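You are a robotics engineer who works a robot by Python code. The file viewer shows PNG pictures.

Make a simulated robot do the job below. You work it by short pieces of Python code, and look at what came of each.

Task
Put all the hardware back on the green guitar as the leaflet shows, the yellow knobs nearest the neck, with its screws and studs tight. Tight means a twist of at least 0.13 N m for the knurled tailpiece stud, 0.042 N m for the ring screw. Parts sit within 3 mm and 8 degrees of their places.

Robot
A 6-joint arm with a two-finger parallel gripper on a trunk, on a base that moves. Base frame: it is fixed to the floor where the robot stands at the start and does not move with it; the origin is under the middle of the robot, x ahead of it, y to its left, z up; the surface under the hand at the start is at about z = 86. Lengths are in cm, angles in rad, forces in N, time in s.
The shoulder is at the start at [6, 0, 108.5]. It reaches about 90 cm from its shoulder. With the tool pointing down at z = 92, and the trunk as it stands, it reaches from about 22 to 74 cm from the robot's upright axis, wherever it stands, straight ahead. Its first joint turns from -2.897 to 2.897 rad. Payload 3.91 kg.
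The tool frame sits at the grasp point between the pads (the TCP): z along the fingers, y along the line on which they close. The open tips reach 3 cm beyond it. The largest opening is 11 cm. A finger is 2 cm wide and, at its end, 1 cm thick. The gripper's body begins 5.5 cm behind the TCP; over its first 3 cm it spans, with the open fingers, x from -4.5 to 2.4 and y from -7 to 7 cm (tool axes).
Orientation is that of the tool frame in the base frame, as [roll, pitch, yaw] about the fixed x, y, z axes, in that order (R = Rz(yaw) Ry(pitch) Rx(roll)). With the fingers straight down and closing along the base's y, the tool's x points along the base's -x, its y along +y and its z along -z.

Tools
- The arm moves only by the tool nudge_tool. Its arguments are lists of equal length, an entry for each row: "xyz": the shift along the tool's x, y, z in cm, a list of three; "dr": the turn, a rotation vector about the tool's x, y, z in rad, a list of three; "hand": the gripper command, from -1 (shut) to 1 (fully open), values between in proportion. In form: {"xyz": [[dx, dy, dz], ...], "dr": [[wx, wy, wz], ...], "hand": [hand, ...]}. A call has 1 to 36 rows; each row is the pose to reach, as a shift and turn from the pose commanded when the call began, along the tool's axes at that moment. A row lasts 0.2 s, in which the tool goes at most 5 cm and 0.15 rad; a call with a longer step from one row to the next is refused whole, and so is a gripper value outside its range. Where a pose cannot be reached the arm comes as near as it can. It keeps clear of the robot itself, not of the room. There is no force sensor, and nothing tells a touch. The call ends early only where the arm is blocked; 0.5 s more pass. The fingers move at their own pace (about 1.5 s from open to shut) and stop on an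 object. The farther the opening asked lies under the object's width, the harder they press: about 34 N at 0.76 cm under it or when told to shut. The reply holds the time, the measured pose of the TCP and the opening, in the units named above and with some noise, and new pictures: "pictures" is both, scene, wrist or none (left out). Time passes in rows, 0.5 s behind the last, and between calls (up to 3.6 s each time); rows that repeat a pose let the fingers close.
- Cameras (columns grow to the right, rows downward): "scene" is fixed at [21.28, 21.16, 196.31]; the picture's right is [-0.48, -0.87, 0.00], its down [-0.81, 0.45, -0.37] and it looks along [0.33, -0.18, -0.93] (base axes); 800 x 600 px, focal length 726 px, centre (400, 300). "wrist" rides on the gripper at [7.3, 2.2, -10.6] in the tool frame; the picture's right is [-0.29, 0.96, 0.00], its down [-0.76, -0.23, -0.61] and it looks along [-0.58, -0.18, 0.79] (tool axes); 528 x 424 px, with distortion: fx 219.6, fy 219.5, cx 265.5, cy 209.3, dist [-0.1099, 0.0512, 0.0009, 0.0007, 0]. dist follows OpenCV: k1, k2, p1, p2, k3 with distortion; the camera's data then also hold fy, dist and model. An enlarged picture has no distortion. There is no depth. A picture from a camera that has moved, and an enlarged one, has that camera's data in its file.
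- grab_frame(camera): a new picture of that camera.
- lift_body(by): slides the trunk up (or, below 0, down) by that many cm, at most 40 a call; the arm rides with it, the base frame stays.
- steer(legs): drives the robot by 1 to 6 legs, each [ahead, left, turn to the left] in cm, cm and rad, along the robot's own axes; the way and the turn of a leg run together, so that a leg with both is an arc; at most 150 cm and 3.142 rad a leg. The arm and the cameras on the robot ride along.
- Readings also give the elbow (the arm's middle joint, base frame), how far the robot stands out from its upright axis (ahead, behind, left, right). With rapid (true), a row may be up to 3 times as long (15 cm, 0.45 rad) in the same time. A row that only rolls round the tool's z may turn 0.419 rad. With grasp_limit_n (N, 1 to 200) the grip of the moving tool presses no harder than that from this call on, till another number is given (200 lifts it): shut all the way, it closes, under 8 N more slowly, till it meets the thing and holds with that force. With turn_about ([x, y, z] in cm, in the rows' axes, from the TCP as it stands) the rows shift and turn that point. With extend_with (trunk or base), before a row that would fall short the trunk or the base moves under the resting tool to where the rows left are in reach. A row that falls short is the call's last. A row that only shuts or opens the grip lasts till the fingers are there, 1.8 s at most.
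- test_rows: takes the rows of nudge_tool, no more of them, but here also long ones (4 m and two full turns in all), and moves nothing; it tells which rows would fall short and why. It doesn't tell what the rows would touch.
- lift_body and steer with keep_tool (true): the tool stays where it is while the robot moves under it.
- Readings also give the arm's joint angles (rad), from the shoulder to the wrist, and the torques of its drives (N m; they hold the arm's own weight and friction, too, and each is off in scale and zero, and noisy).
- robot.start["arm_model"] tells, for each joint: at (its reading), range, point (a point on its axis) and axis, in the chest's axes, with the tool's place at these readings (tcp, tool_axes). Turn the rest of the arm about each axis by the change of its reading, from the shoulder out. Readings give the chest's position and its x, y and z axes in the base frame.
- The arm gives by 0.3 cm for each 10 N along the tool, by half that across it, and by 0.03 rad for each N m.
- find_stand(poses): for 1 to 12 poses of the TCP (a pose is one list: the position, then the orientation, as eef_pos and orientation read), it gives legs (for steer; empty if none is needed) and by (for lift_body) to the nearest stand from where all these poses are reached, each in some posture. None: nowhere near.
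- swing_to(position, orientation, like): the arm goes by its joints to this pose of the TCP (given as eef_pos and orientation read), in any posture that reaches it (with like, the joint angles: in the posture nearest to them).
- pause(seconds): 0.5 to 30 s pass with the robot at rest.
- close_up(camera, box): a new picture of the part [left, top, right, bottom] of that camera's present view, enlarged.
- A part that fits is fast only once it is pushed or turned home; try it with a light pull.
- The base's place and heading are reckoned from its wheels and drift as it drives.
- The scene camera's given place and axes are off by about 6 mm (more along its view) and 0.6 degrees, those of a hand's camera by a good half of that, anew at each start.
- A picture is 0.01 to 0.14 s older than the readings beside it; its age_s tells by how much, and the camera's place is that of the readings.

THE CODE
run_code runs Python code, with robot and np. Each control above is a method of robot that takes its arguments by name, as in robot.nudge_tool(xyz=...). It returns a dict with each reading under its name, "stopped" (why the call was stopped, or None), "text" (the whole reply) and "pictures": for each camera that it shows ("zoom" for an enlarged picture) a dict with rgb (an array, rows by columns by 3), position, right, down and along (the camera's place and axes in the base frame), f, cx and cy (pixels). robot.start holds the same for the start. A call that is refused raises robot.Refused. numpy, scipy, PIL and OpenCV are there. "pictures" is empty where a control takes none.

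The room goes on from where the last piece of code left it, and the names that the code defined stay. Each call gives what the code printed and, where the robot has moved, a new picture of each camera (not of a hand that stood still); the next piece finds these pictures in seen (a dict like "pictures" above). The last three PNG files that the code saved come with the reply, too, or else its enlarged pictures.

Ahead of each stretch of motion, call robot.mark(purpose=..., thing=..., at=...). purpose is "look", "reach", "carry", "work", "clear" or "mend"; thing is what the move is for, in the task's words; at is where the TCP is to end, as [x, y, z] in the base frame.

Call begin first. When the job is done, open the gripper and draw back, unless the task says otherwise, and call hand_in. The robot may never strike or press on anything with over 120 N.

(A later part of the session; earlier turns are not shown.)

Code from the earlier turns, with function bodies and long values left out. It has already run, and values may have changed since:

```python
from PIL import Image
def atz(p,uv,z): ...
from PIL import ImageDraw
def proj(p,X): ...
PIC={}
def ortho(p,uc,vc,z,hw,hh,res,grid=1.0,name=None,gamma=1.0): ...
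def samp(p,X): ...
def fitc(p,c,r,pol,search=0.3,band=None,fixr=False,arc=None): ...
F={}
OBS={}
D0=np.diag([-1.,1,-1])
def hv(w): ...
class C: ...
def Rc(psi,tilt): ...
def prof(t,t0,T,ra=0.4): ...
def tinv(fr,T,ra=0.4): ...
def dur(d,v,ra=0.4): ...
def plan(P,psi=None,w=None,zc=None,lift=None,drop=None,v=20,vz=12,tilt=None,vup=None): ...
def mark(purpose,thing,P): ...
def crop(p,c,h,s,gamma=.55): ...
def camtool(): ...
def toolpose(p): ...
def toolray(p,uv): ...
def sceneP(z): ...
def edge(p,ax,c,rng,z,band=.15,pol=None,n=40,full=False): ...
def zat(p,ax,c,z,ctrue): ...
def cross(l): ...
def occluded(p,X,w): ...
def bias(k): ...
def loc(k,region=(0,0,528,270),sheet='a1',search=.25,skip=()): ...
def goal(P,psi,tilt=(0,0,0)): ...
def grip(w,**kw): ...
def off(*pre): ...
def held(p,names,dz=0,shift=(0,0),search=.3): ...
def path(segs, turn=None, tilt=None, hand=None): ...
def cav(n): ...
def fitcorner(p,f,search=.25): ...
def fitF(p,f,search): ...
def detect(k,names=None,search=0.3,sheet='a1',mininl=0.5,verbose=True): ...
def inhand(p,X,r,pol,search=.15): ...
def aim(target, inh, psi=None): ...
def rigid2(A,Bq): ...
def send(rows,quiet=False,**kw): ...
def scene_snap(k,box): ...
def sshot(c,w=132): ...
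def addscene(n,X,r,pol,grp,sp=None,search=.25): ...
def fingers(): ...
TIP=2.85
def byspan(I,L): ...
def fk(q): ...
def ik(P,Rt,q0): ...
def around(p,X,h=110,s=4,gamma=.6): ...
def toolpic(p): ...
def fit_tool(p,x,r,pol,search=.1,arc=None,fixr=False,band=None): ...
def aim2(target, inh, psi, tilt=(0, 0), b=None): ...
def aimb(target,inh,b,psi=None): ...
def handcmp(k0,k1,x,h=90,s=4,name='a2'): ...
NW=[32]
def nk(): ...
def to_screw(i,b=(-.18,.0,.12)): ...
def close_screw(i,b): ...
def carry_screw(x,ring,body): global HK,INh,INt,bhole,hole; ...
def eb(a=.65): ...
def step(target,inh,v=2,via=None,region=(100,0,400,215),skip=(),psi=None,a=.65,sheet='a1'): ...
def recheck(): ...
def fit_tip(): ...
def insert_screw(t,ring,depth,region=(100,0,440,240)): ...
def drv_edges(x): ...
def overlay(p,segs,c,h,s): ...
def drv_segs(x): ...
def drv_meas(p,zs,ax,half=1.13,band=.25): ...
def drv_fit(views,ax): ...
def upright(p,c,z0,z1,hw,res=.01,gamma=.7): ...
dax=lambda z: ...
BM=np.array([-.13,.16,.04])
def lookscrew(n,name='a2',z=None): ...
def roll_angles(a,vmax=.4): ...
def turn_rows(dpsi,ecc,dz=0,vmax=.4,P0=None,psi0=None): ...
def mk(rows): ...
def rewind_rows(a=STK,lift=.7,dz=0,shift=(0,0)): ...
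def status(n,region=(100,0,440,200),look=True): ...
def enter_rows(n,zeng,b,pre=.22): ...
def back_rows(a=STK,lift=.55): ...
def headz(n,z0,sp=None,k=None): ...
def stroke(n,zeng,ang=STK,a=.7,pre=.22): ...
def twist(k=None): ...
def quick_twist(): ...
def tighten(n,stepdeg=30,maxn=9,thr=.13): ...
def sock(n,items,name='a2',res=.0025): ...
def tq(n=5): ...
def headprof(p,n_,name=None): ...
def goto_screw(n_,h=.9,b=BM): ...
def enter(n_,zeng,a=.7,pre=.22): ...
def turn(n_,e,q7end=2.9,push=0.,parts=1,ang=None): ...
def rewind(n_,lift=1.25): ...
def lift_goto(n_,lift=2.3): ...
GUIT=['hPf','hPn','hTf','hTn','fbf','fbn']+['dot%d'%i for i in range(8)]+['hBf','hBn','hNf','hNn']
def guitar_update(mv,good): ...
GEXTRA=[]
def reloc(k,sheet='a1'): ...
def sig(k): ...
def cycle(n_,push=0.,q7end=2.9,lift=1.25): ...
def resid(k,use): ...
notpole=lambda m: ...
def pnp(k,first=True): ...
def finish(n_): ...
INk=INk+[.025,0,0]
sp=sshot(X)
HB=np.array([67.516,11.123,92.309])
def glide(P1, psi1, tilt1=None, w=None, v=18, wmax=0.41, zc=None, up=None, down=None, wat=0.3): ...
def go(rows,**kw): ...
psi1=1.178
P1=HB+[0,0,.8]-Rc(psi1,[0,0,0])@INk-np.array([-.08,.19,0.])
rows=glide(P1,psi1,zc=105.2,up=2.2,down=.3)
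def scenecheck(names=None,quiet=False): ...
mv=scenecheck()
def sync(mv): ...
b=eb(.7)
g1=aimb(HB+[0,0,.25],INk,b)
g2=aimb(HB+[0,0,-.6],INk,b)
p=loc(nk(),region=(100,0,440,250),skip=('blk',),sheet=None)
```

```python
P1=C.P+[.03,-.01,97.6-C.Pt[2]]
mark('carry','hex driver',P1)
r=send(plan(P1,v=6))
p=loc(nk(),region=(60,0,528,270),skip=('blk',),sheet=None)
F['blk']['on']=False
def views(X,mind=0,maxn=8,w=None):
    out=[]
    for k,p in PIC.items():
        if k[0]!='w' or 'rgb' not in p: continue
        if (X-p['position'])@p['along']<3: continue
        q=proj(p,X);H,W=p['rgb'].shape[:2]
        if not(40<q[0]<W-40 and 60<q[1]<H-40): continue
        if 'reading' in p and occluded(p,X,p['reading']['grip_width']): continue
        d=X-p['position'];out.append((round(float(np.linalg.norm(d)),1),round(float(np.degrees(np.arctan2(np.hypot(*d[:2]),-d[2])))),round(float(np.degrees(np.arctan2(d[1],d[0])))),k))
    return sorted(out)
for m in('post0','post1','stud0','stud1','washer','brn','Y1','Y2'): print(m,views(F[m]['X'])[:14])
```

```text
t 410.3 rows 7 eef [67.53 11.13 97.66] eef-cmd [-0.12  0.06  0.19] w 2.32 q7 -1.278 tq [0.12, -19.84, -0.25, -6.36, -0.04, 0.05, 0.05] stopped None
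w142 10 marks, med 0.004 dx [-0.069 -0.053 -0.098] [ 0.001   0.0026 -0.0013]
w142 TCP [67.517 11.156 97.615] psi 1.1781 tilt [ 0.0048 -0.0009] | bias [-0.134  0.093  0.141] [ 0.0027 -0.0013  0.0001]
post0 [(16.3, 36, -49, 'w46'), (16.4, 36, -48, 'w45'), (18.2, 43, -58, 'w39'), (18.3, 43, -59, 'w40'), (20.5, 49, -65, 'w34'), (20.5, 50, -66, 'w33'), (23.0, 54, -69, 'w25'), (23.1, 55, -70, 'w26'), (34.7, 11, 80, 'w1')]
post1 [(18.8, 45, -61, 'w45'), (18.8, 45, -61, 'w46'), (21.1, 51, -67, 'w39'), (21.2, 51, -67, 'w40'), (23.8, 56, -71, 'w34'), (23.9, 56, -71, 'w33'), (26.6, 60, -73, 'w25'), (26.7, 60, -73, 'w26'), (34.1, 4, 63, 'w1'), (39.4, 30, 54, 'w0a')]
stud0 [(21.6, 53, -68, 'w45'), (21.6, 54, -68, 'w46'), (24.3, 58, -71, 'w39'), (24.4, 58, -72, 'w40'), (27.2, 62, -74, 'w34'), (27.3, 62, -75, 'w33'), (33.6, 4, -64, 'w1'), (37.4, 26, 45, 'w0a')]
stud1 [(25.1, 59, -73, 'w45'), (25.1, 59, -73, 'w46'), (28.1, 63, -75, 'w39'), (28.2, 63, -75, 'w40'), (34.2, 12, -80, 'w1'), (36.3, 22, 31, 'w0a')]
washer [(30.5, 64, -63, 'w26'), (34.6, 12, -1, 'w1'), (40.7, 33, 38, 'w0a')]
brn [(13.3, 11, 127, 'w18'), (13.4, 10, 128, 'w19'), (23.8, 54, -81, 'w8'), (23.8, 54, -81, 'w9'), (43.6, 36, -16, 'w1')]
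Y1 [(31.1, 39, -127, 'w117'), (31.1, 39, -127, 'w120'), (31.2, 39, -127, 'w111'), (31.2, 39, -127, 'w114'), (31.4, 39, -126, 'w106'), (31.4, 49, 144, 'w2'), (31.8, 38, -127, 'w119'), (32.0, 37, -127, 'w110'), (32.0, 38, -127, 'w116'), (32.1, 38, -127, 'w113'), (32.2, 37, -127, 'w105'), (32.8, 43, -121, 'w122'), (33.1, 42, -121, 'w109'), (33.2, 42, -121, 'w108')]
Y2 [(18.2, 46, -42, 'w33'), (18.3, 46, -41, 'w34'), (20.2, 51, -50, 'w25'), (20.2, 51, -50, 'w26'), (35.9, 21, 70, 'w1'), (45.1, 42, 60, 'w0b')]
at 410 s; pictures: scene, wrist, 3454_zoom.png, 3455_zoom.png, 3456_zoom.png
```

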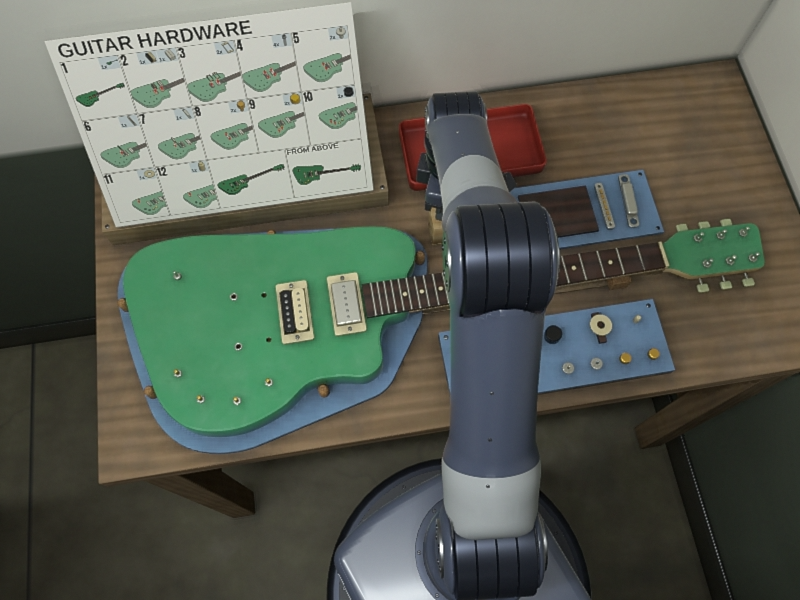

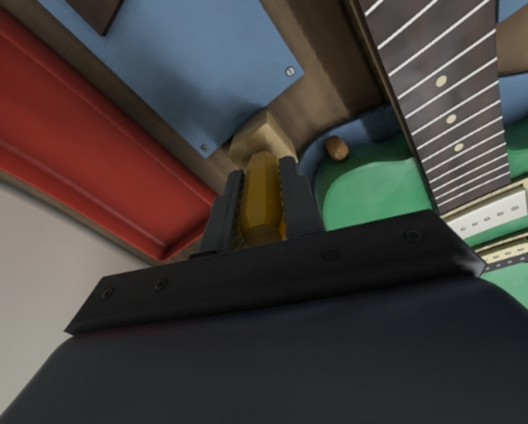

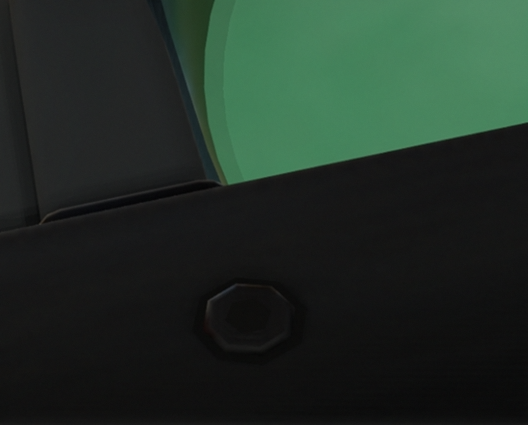

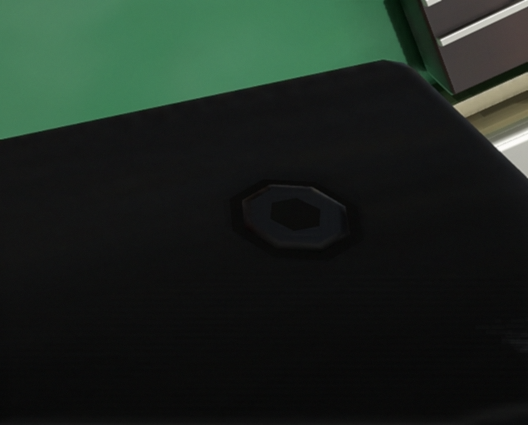

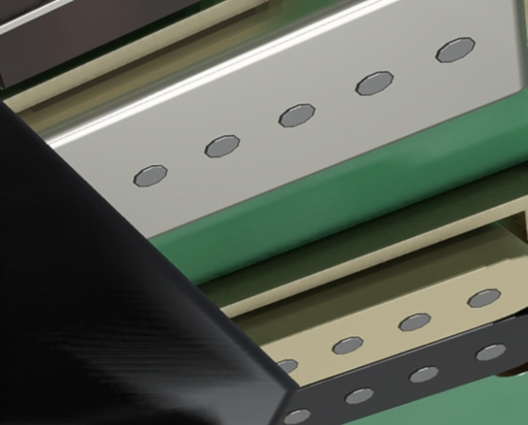

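```python
def up2(p,c,z0,z1,hw,res=.006,gamma=.7,step=.2):
    d=np.array(c)-p['position'];d[2]=0;d/=np.linalg.norm(d);nn=np.array([d[1],-d[0],0])
    s=np.arange(-hw,hw,res)+res/2;zz=np.arange(z1,z0,-res)-res/2
    X=np.array([c[0],c[1],0])+s[None,:,None]*nn+zz[:,None,None]*np.array([0,0,1.])
    im=Image.fromarray((255*(np.clip(samp(p,X),0,255)/255)**gamma).astype(np.uint8));dr=ImageDraw.Draw(im,'RGBA')
    for z in np.arange(np.ceil(z0/step)*step,z1,step): dr.line([0,(z1-z)/res,2*hw/res,(z1-z)/res],fill=(255,255,255,45));dr.text((1,(z1-z)/res-5),'%.1f'%z,fill=(255,0,255))
    for x in np.arange(-np.floor(hw/step)*step,hw,step): dr.line([(x+hw)/res,0,(x+hw)/res,12],fill=(255,0,255,255))
    return np.array(im)
Image.fromarray(np.hstack([up2(PIC[k],F[m]['X'],87.2,91.4,1.2) for m,k in[('post0','w46'),('post0','w26'),('post1','w26'),('stud0','w34')]])).save('a1.png')
a=robot.close_up(camera='scene',box=[285,15,375,83])['pictures']['zoom']['rgb']
b=robot.close_up(camera='scene',box=[95,120,215,210])['pictures']['zoom']['rgb']
Image.fromarray(np.hstack([a[:600],b[:600]])).save('a2.png')
a=robot.close_up(camera='scene',box=[210,125,375,215])['pictures']['zoom']['rgb'];Image.fromarray(a).save('a3.png')
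```

```text
at 410 s; pictures: a1.png, a2.png, a3.png
```

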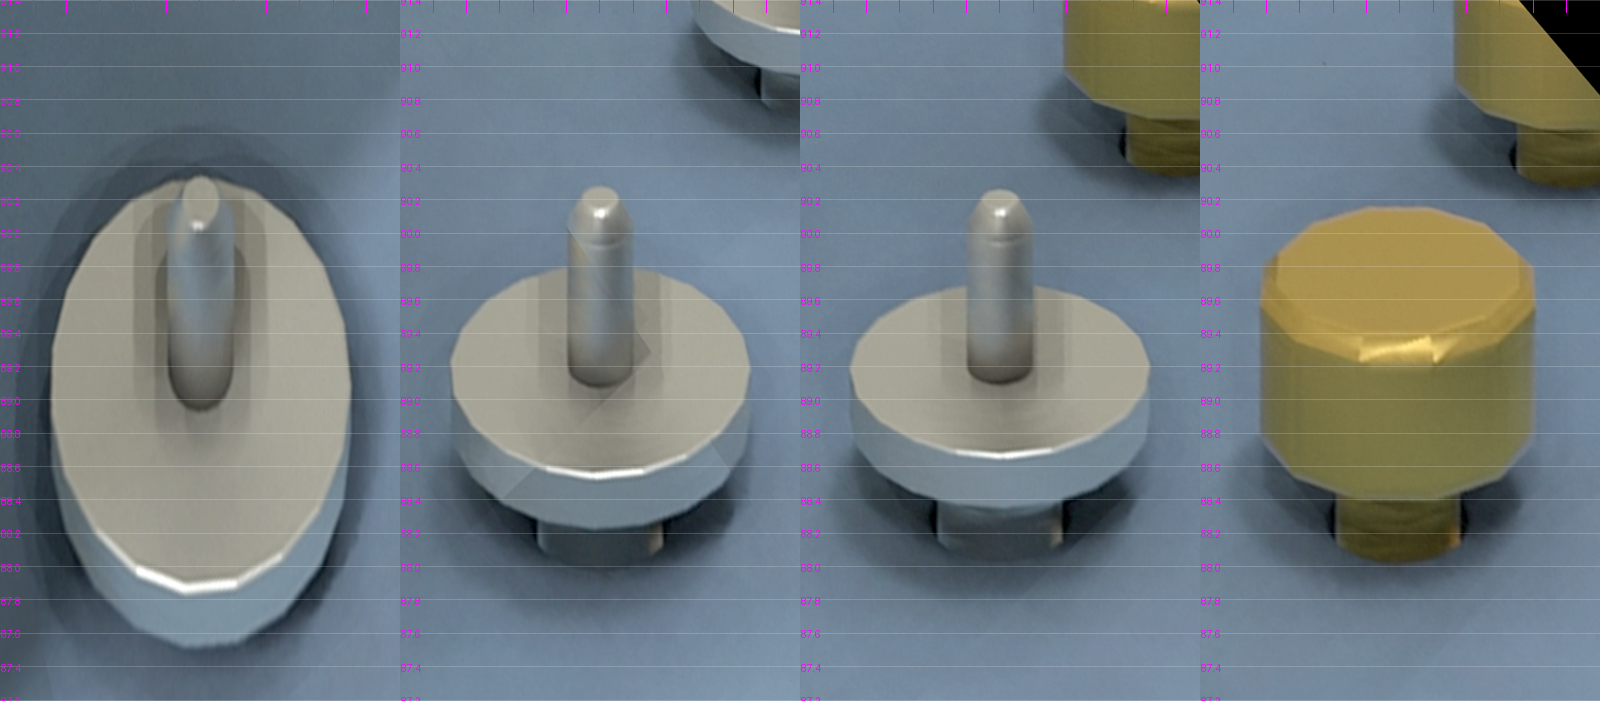

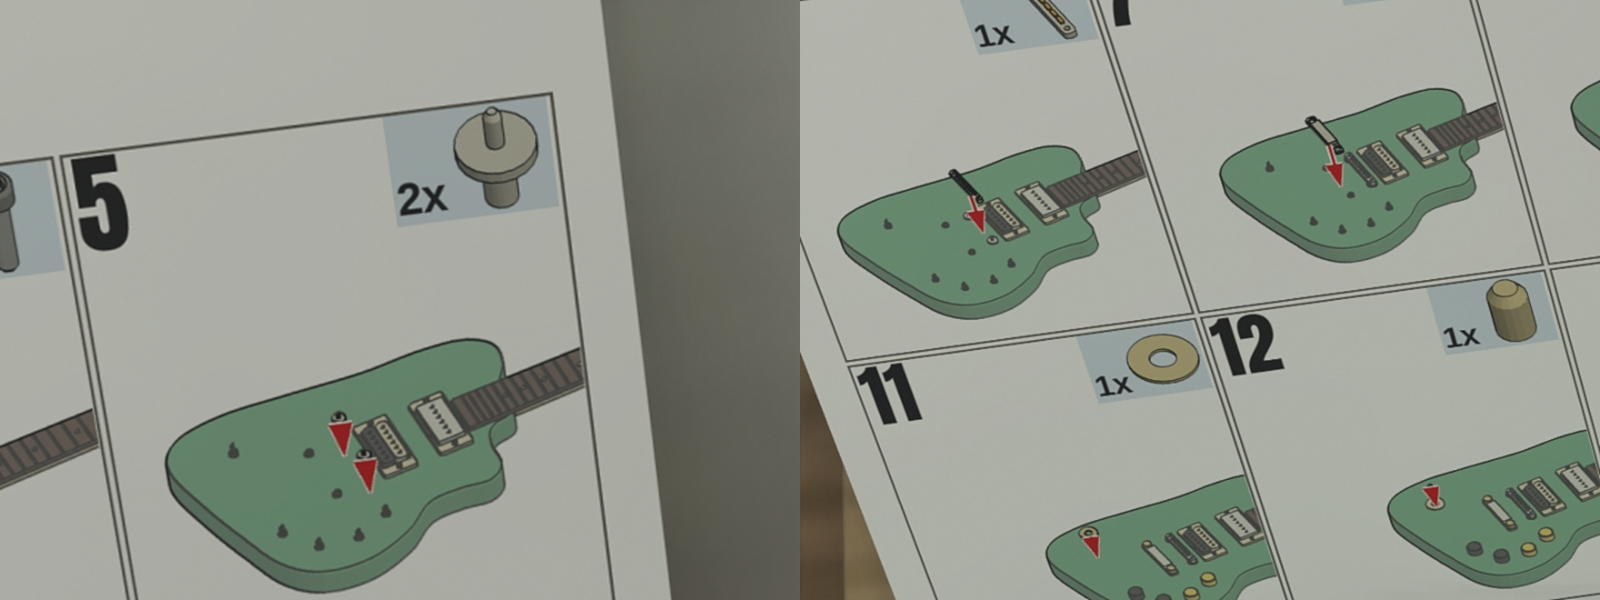

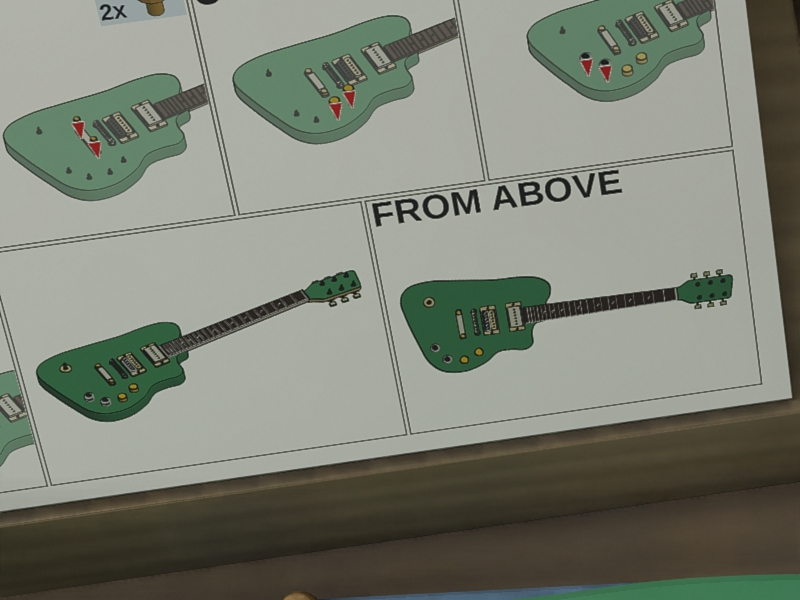

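```python
FC=np.array([-.13,.055,0])
def gpose(X,psi,ztip,b=BM): return np.array([X[0],X[1],ztip+TIP])-Rc(psi,[0,0,0])@FC*[1,1,0]-np.array(b)
xa=Rc(C.psi,[0,0,0])[:,0]
Pg=gpose(F['post0']['X'],0,89.29,b=(-.11,.12,.07))
mark('clear','hex driver',C.P+xa*4+[0,0,2.5])
r=grip(4.4)
P1=C.P+xa*4.5+[0,0,2.5]
rows=path([(P1,10,1.0),(np.r_[Pg[:2],96.8],24,3.5),(Pg,8,0)],turn=(0.,1,1),hand=[(1,.4,2.4)])
for r_ in rows: print(r_[0].round(2),round(r_[1],2),r_[3])
mark('reach','bridge post',Pg)
r=go(rows)
p=loc(nk(),region=(60,0,480,250),skip=('post0',))
print((C.Pt+C.Rt@(FC+[0,0,TIP])-F['post0']['X']).round(3))
Image.fromarray(sshot(HB+[0,0,4]) ['rgb']).save('a2.png')
```

```text
t 411.1 rows 1 eef [67.49 11.1  97.63] eef-cmd [-0.17  0.04  0.16] w 4.4 q7 -1.278 tq [-0.14, -19.37, -0.37, -6.16, -0.04, 0.02, 0.08] stopped None
[67.5  10.69 97.7 ] 1.18 4.4
[67.04  9.58 98.36] 1.18 4.4
[66.41  8.08 99.27] 1.18 4.4
[65.67  6.99 99.8 ] 1.16 4.4
[63.87  6.06 99.72] 1.08 4.4
[60.99  4.88 99.36] 0.95 4.4
[58.    3.65 98.99] 0.81 4.4
[55.01  2.43 98.62] 0.67 2.4
[52.03  1.2  98.25] 0.54 2.4
[49.04 -0.02 97.88] 0.4 2.4
[46.05 -1.25 97.5 ] 0.26 2.4
[43.08 -2.47 97.12] 0.12 2.4
[41.02 -3.31 96.37] 0.03 2.4
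[40.38 -3.57 95.06] 0.0 2.4
[40.38 -3.57 93.53] 0.0 2.4
[40.38 -3.57 92.44] 0.0 2.4
[40.38 -3.57 92.07] 0.0 2.4
t 415.0 rows 17 eef [40.3  -3.44 92.13] eef-cmd [-0.08  0.13  0.06] w 2.4 q7 -0.688 tq [-0.3, -11.72, -0.32, -3.31, -0.06, -0.02, 0.09] stopped None
w143 6 marks, med 0.006 dx [ 0.054 -0.007 -0.043] [ 0.0006 -0.0006 -0.0016]
w143 TCP [40.214 -3.387 92.168] psi 0.0015 tilt [-0.0015 -0.0039] | bias [-0.167  0.186  0.098] [-0.0035 -0.0043  0.0015]
[-0.046  0.062  0.112]
at 415 s; pictures: scene, wrist, a1.png, a2.png
```

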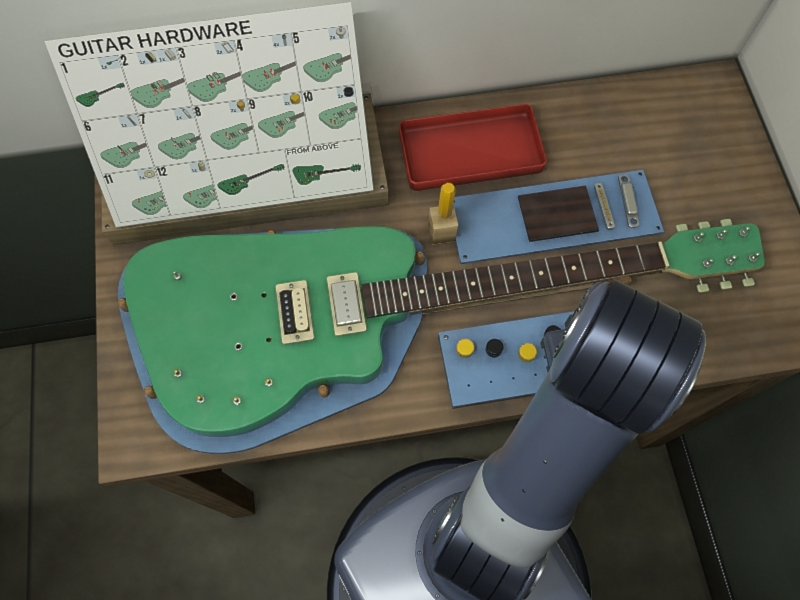

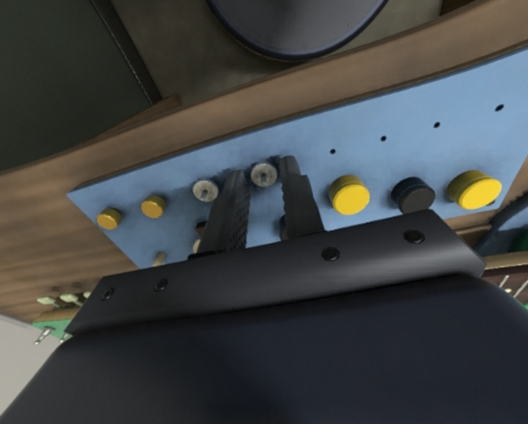

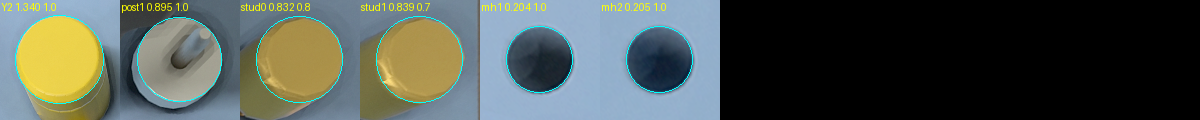

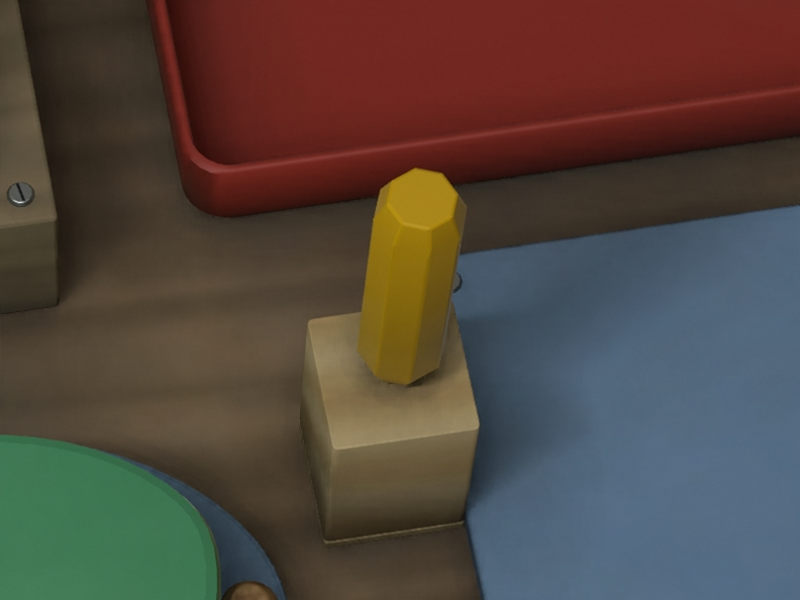

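```python
SS={}
for m,X in dict(pot0=(44.5,41.6,93),pot1=(42.5,46.5,93),pot2=(43.6,51.7,93),pot3=(48.1,54.8,93),sw=(64,54,93),bush=(55,44,92.2)).items(): SS[m]=sshot(np.array(X,float))
Image.fromarray(np.hstack([ortho(SS[m],X[0],X[1],93.2,1.5,1.5,.0095,grid=.5) for m,X in dict(pot0=(44.5,41.6),pot1=(42.5,46.5),pot2=(43.6,51.7),pot3=(48.1,54.8),sw=(64,54)).items()])).save('a1.png')
X=F['post0']['X'];q=proj(p,X)
Image.fromarray(crop(p,np.round(q),330,1,.7)).save('a2.png')
print(fitc(p,X,.9,'r',.1))
print(fitc(p,X+[0,0,1.0],.115,'l',.08))
ortho(p,43.5,0,89.5,16,5,.02,name='a3');
```

```text
{'c': array([40.39475156, -3.40261741, 89.20608715]), 'r': np.float64(0.8948432407368296), 'inl': 1.0, 'con': 22.56003995455784}
{'c': array([40.39007182, -3.40038388, 90.20608715]), 'r': np.float64(0.10837531944858635), 'inl': 0.8555555555555555, 'con': 14.550917005943134}
at 415 s; pictures: a1.png, a2.png, a3.png
```

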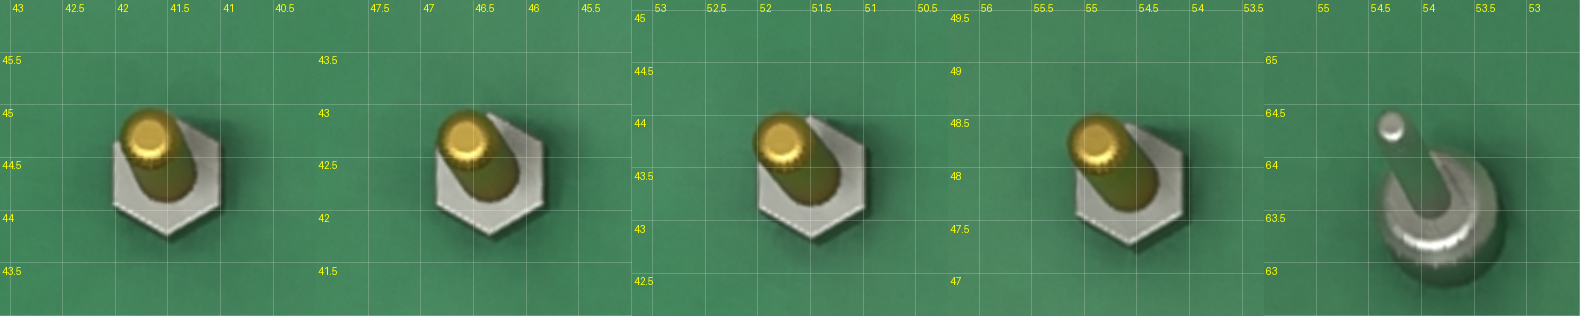

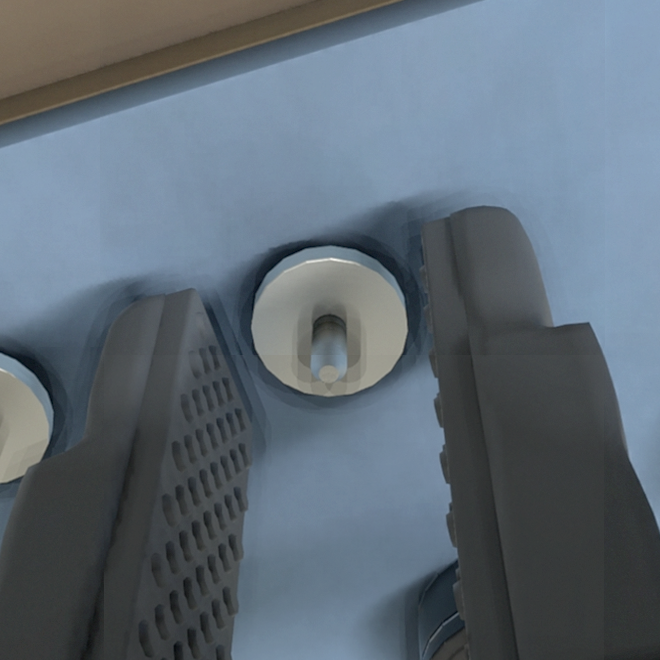

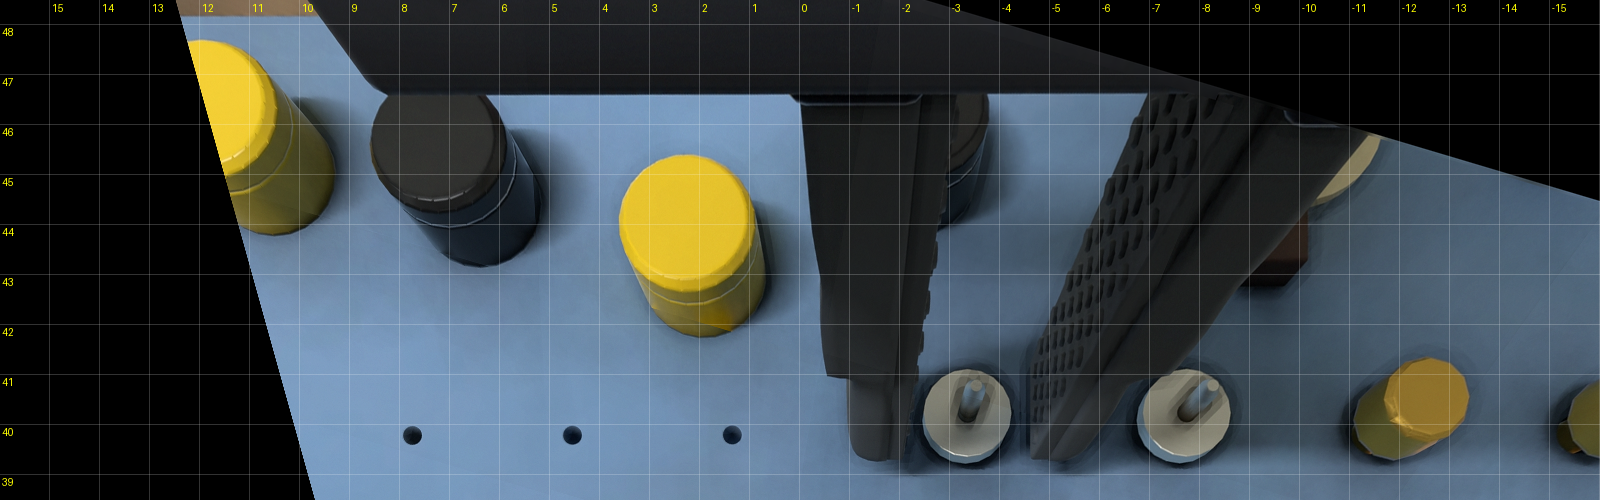

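```python
F['mh3']=dict(X=fitc(p,[40.39,1.58,88.284],.205,'d',.2)['c'],r=.205,pol='d',grp='nmat',on=True);print(F['mh3'])
GP=np.array([.25,.055,TIP])
X=F['post0']['X'].copy()
g=aim(X+[0,0,.07],GP);print(g,C.P)
mark('reach','bridge post',g['P'])
rows=[(C.P+(g['P']-C.P)*f,C.psi,C.tilt.copy(),w) for f,w in((.6,2.0),(1,1.4))]+[(g['P'],C.psi,C.tilt.copy(),0)]
r=send(rows)
F['post0']['on']=False
p=loc(nk(),region=(60,0,480,250),sheet=None)
print((C.Pt+C.Rt@GP-X).round(3))
q=proj(p,X);Image.fromarray(crop(p,np.round(q),200,2,.7)).save('a2.png')
```

```text
{'X': array([40.39836359,  1.58655939, 88.284     ]), 'r': 0.205, 'pol': 'd', 'grp': 'nmat', 'on': True}
{'P': array([40.80672496, -3.63474833, 92.02919357]), 'psi': np.float64(0.0)} [40.3808741  -3.57337866 92.07      ]
t 416.6 rows 3 eef [40.67 -3.62 92.22] eef-cmd [-0.14  0.02  0.19] w 0.23 q7 -0.682 tq [0.01, -11.82, -0.24, -3.53, -0.01, 0.0, 0.0] stopped None
w144 7 marks, med 0.006 dx [-0.02  -0.036 -0.037] [-0.0005 -0.0003 -0.0005]
w144 TCP [40.633 -3.503 92.176] psi 0.0019 tilt [-0.0006 -0.003 ] | bias [-0.174  0.132  0.146] [-0.0027 -0.0034  0.0019]
[-0.01  -0.052  0.119]
at 417 s; pictures: scene, wrist, a2.png
```

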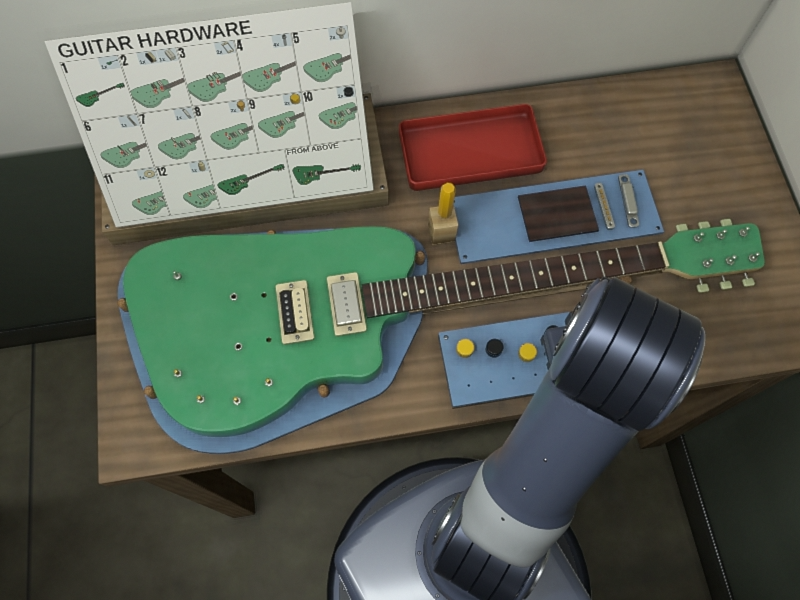

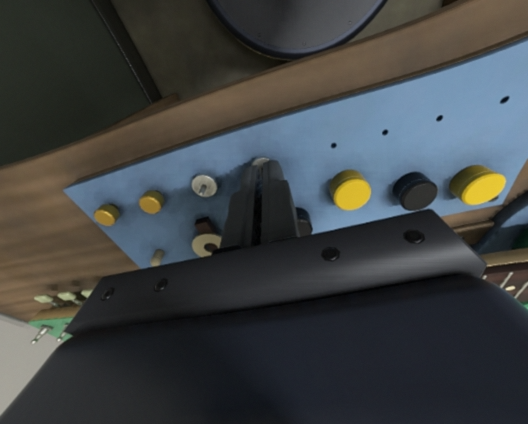

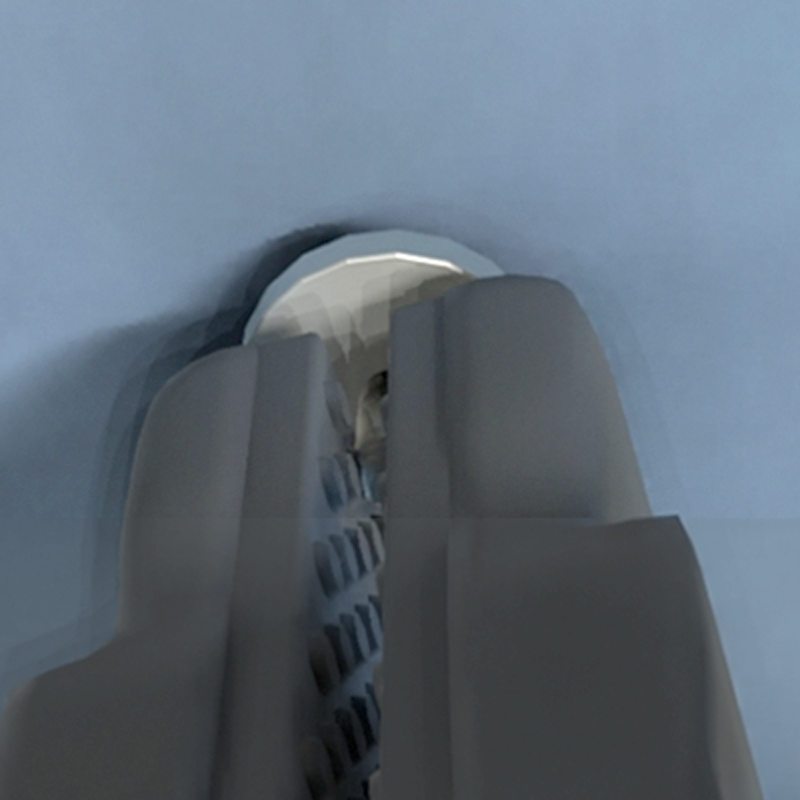

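```python
q=fitc(p,X,.895,'r',0,arc=(135,235),fixr=True,band=.1);print(q,(q['c']-X).round(3))
IND=C.Rt.T@(q['c']-C.Pt);print('disc top in hand',IND.round(3));kg='w%d'%NW[0]
H=F['hPf']['X']
P1=np.r_[H[:2],97.8]-Rc(0,[0,0,0])@IND*[1,1,0]-BM
rows=path([(C.P+[0,0,2.2],6,.3),(np.r_[C.P[:2],99.3],12,2.5),(np.r_[P1[:2],99.3],26,.5),(P1,6,0)])
for r_ in rows: print(r_[0].round(2),round(r_[1],2),r_[3])
mark('carry','bridge post',P1)
r=go(rows)
p=loc(nk(),region=(60,0,480,250),sheet=None)
print((C.Pt+C.Rt@IND-H).round(3))
handcmp(kg,'w%d'%NW[0],IND+[0,0,.8],h=130,s=3)
Xs=C.Pt+C.Rt@IND
sp=sshot(Xs);Image.fromarray(sp['rgb']).save('a3.png')
```

```text
{'c': array([40.40212106, -3.42693645, 89.20608715]), 'r': 0.895, 'inl': 0.9222222222222223, 'con': 26.866031338686426} [ 0.001 -0.029  0.   ]
disc top in hand [0.24  0.078 2.969]
[40.81 -3.63 92.32] 0.0 0
[40.81 -3.63 93.19] 0.0 0
[40.81 -3.63 94.01] 0.0 0
[40.81 -3.63 94.97] 0.0 0
[40.81 -3.63 96.87] 0.0 0
[41.32 -2.39 98.67] 0.0 0
[42.79  1.19 99.3 ] 0.0 0
[44.73  5.93 99.3 ] 0.0 0
[46.68 10.67 99.3 ] 0.0 0
[48.63 15.42 99.3 ] 0.0 0
[50.57 20.16 99.3 ] 0.0 0
[52.52 24.9  99.3 ] 0.0 0
[54.47 29.65 99.3 ] 0.0 0
[56.42 34.39 99.3 ] 0.0 0
[58.16 38.64 99.3 ] 0.0 0
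[59.01 40.7  99.28] 0.0 0
[59.08 40.87 98.84] 0.0 0
[59.08 40.87 98.05] 0.0 0
[59.08 40.87 97.76] 0.0 0
Traceback (most recent call last):
  File "code134", line 8, in <module>
    r=go(rows)
  File "code125", line 18, in go
    return send(rows,**(dict(rapid=True) if a>.149 else {}),**kw)
  File "code28", line 14, in send
    r=rd(robot.nudge_tool(**mk(rows[i:j]),**kw))
         ~~~~~~~~~~~~~~~~^^^^^^^^^^^^^^^^^^^^^^
Refused: row 8 steps farther than a row can; nothing moved
at 417 s; pictures: scene, wrist
```

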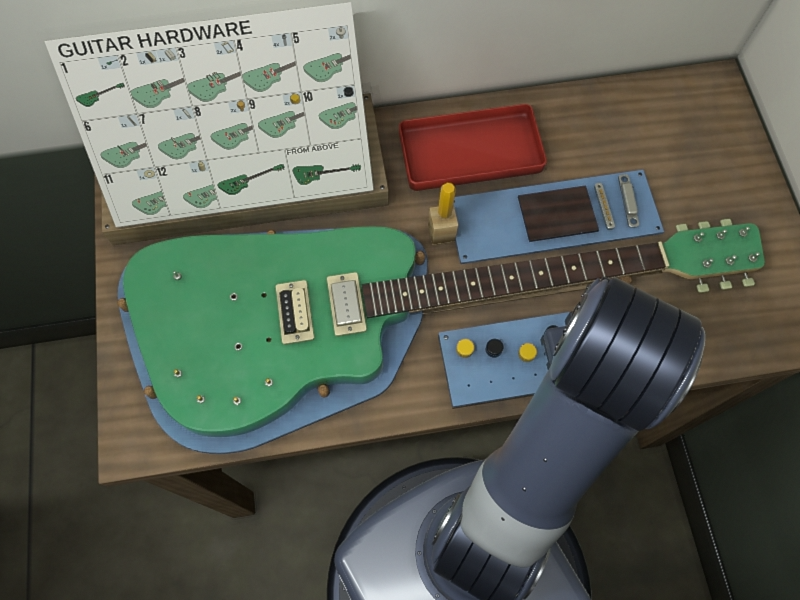

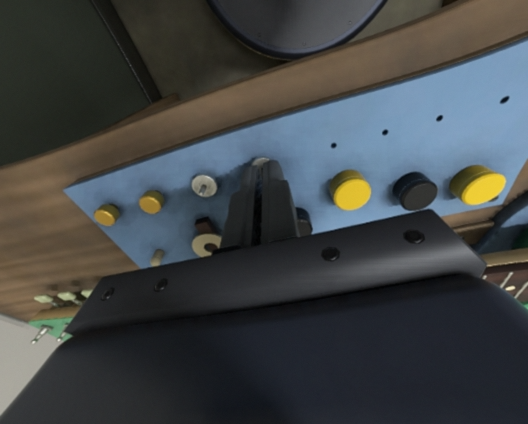

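```python
rows=path([(C.P+[0,0,2.2],6,.3),(np.r_[C.P[:2],99.3],12,2.5),(np.r_[P1[:2],99.3],23,.5),(P1,6,0)])
r=go(rows)
p=loc(nk(),region=(60,0,480,250),sheet=None)
print((C.Pt+C.Rt@IND-H).round(3))
handcmp(kg,'w%d'%NW[0],IND+[0,0,.8],h=130,s=3)
Xs=C.Pt+C.Rt@IND
sp=sshot(Xs);Image.fromarray(sp['rgb']).save('a3.png')
```

```text
t 421.7 rows 20 eef [58.96 40.78 98.01] eef-cmd [-0.12 -0.09  0.25] w 0.23 q7 0.524 tq [-0.28, -19.23, -0.63, -5.63, -0.04, 0.03, 0.09] stopped None
w145 23 marks, med 0.004 dx [-0.022 -0.14   0.032] [-0.0029  0.0003 -0.0018]
w145 TCP [58.954 40.83  97.909] psi 0.0010 tilt [-0.0022 -0.0017] | bias [-0.122 -0.04   0.149] [-0.0042 -0.0021  0.001 ]
[ 0.013 -0.207  3.017]
at 422 s; pictures: scene, wrist, a2.png, a3.png
```

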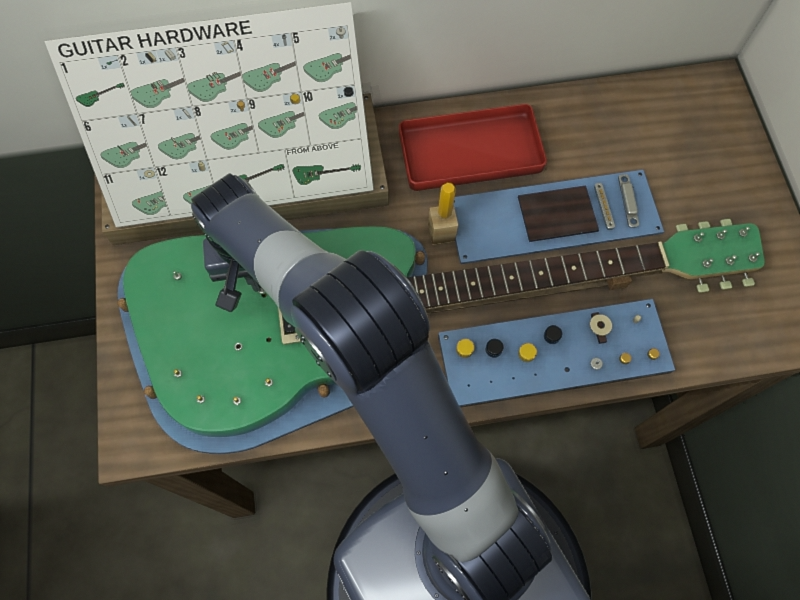

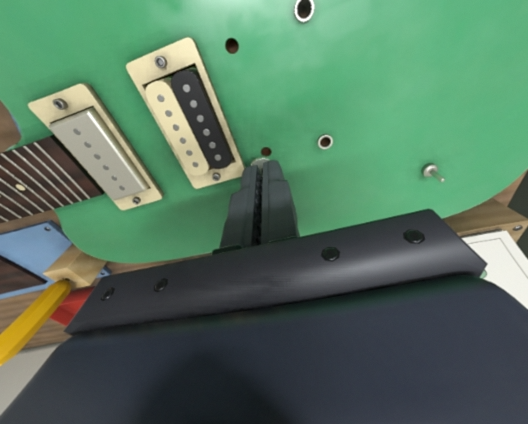

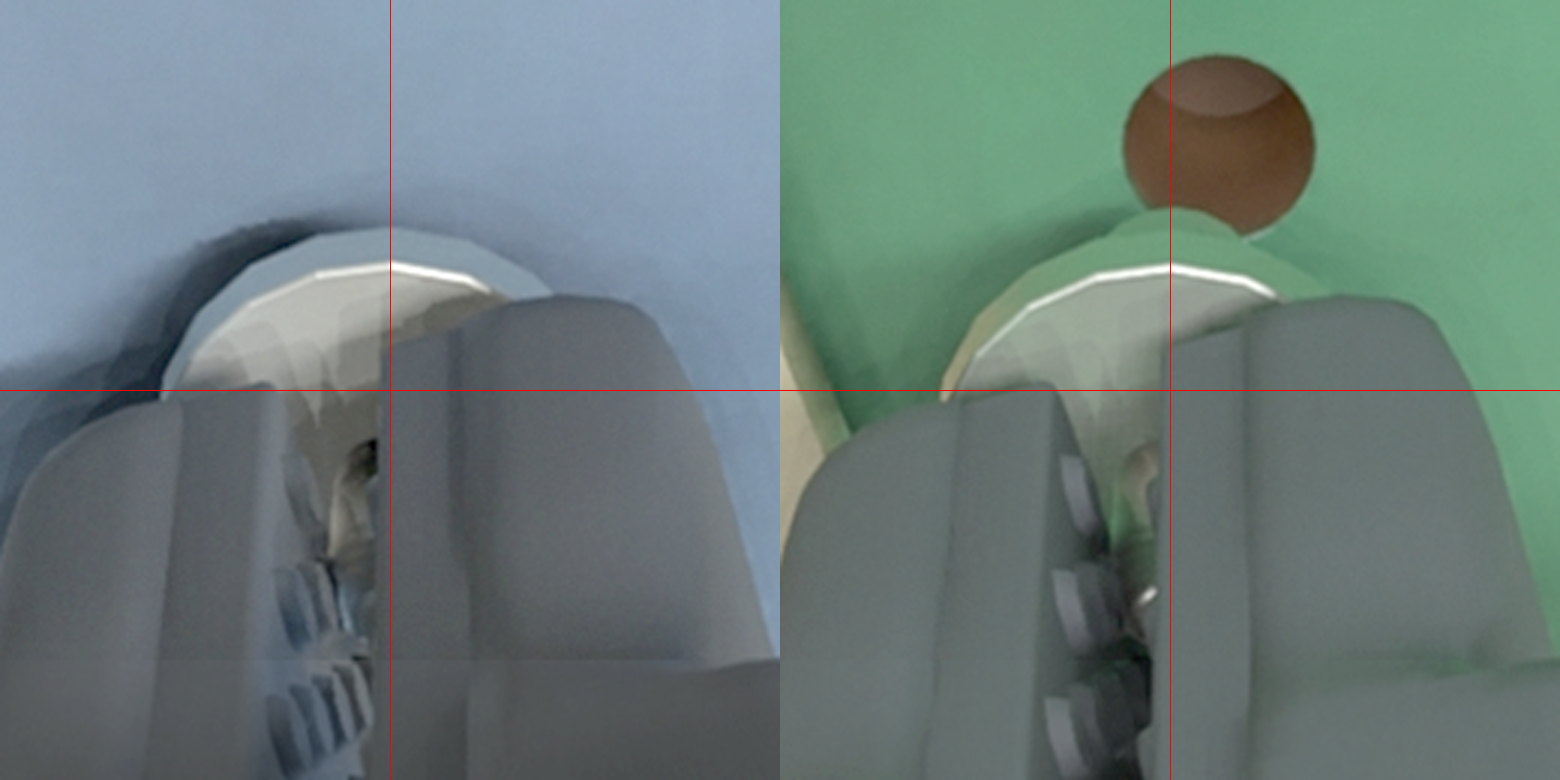

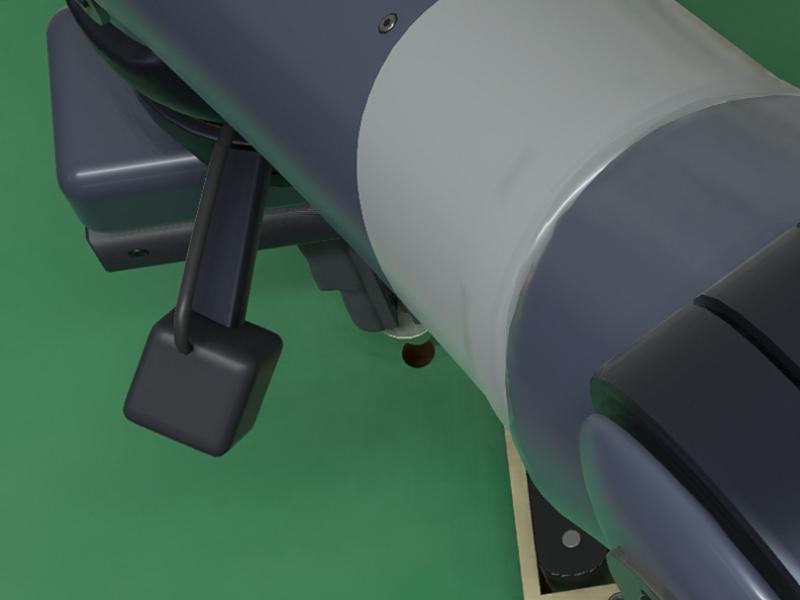

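```python
tp=toolpic(p)
ims=[]
for z in(4.4,4.6,4.8):
    x=D0@np.array([IND[0],IND[1],z]);im=Image.fromarray(ortho(tp,x[0],x[1],x[2],.7,.7,.0035,grid=0,gamma=.8));d=ImageDraw.Draw(im)
    for r_ in(.375,): d.ellipse([200-r_/.0035,200-r_/.0035,200+r_/.0035,200+r_/.0035],outline=(255,0,0))
    ims.append(np.array(im))
im2=[]
for z in(90.4,90.6,90.8):
    im=Image.fromarray(ortho(p,H[0],H[1],z,.7,.7,.0035,grid=0,gamma=.6));d=ImageDraw.Draw(im);r_=.42;d.ellipse([200-r_/.0035,200-r_/.0035,200+r_/.0035,200+r_/.0035],outline=(255,0,0));im2.append(np.array(im))
Image.fromarray(np.vstack([np.hstack(ims),np.hstack(im2)])).save('a1.png')
print(fit_tool(p,IND,.895,'r',0,arc=(135,235),fixr=True,band=.1))
```

```text
(array([0.25316618, 0.03433055, 2.96873373]), {'c': array([-0.25316618,  0.03433055, -2.96873373]), 'r': 0.895, 'inl': 0.6, 'con': 11.786132725143956})
at 422 s; pictures: a1.png
```

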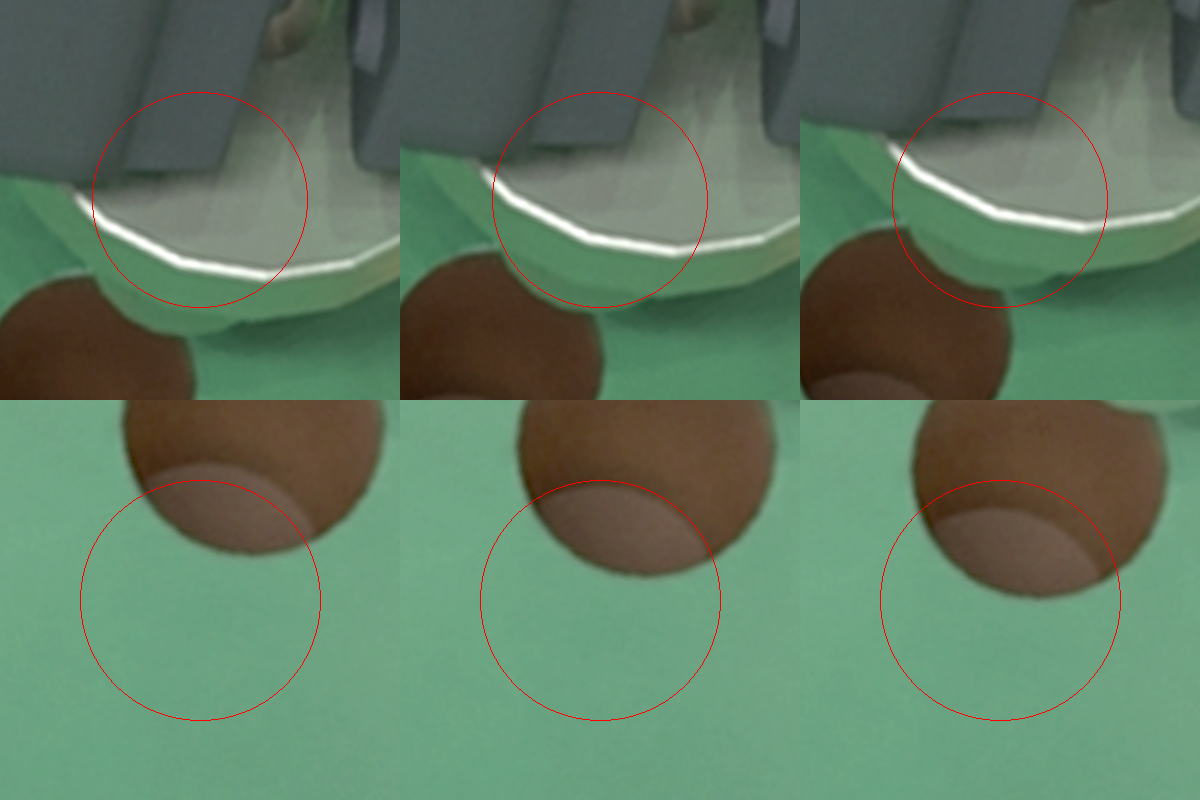

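```python
INS=np.array([.245,.062,4.8])
k,e=step(H+[0,0,.2],INS,v=3,region=(60,0,480,250),sheet=None,skip=('hPf',))
handcmp(kg,k,IND+[0,0,.8],h=130,s=3)
```

```text
t 422.8 rows 4 eef [58.91 41.06 96.99] eef-cmd [-0.16  0.03  0.18] w 0.23 q7 0.529 tq [0.0, -18.7, -0.39, -6.21, 0.02, 0.01, 0.06] stopped None
w146 22 marks, med 0.003 dx [ 0.003 -0.148  0.024] [-0.002  -0.0002 -0.0017]
w146 TCP [58.831 41.078 97.087] psi 0.0006 tilt [-0.0031 -0.0009] | bias [-0.237  0.05   0.275] [-0.0051 -0.0012  0.0006]
   off target [-0.117  0.016  0.164]
at 423 s; pictures: scene, wrist, a2.png
```

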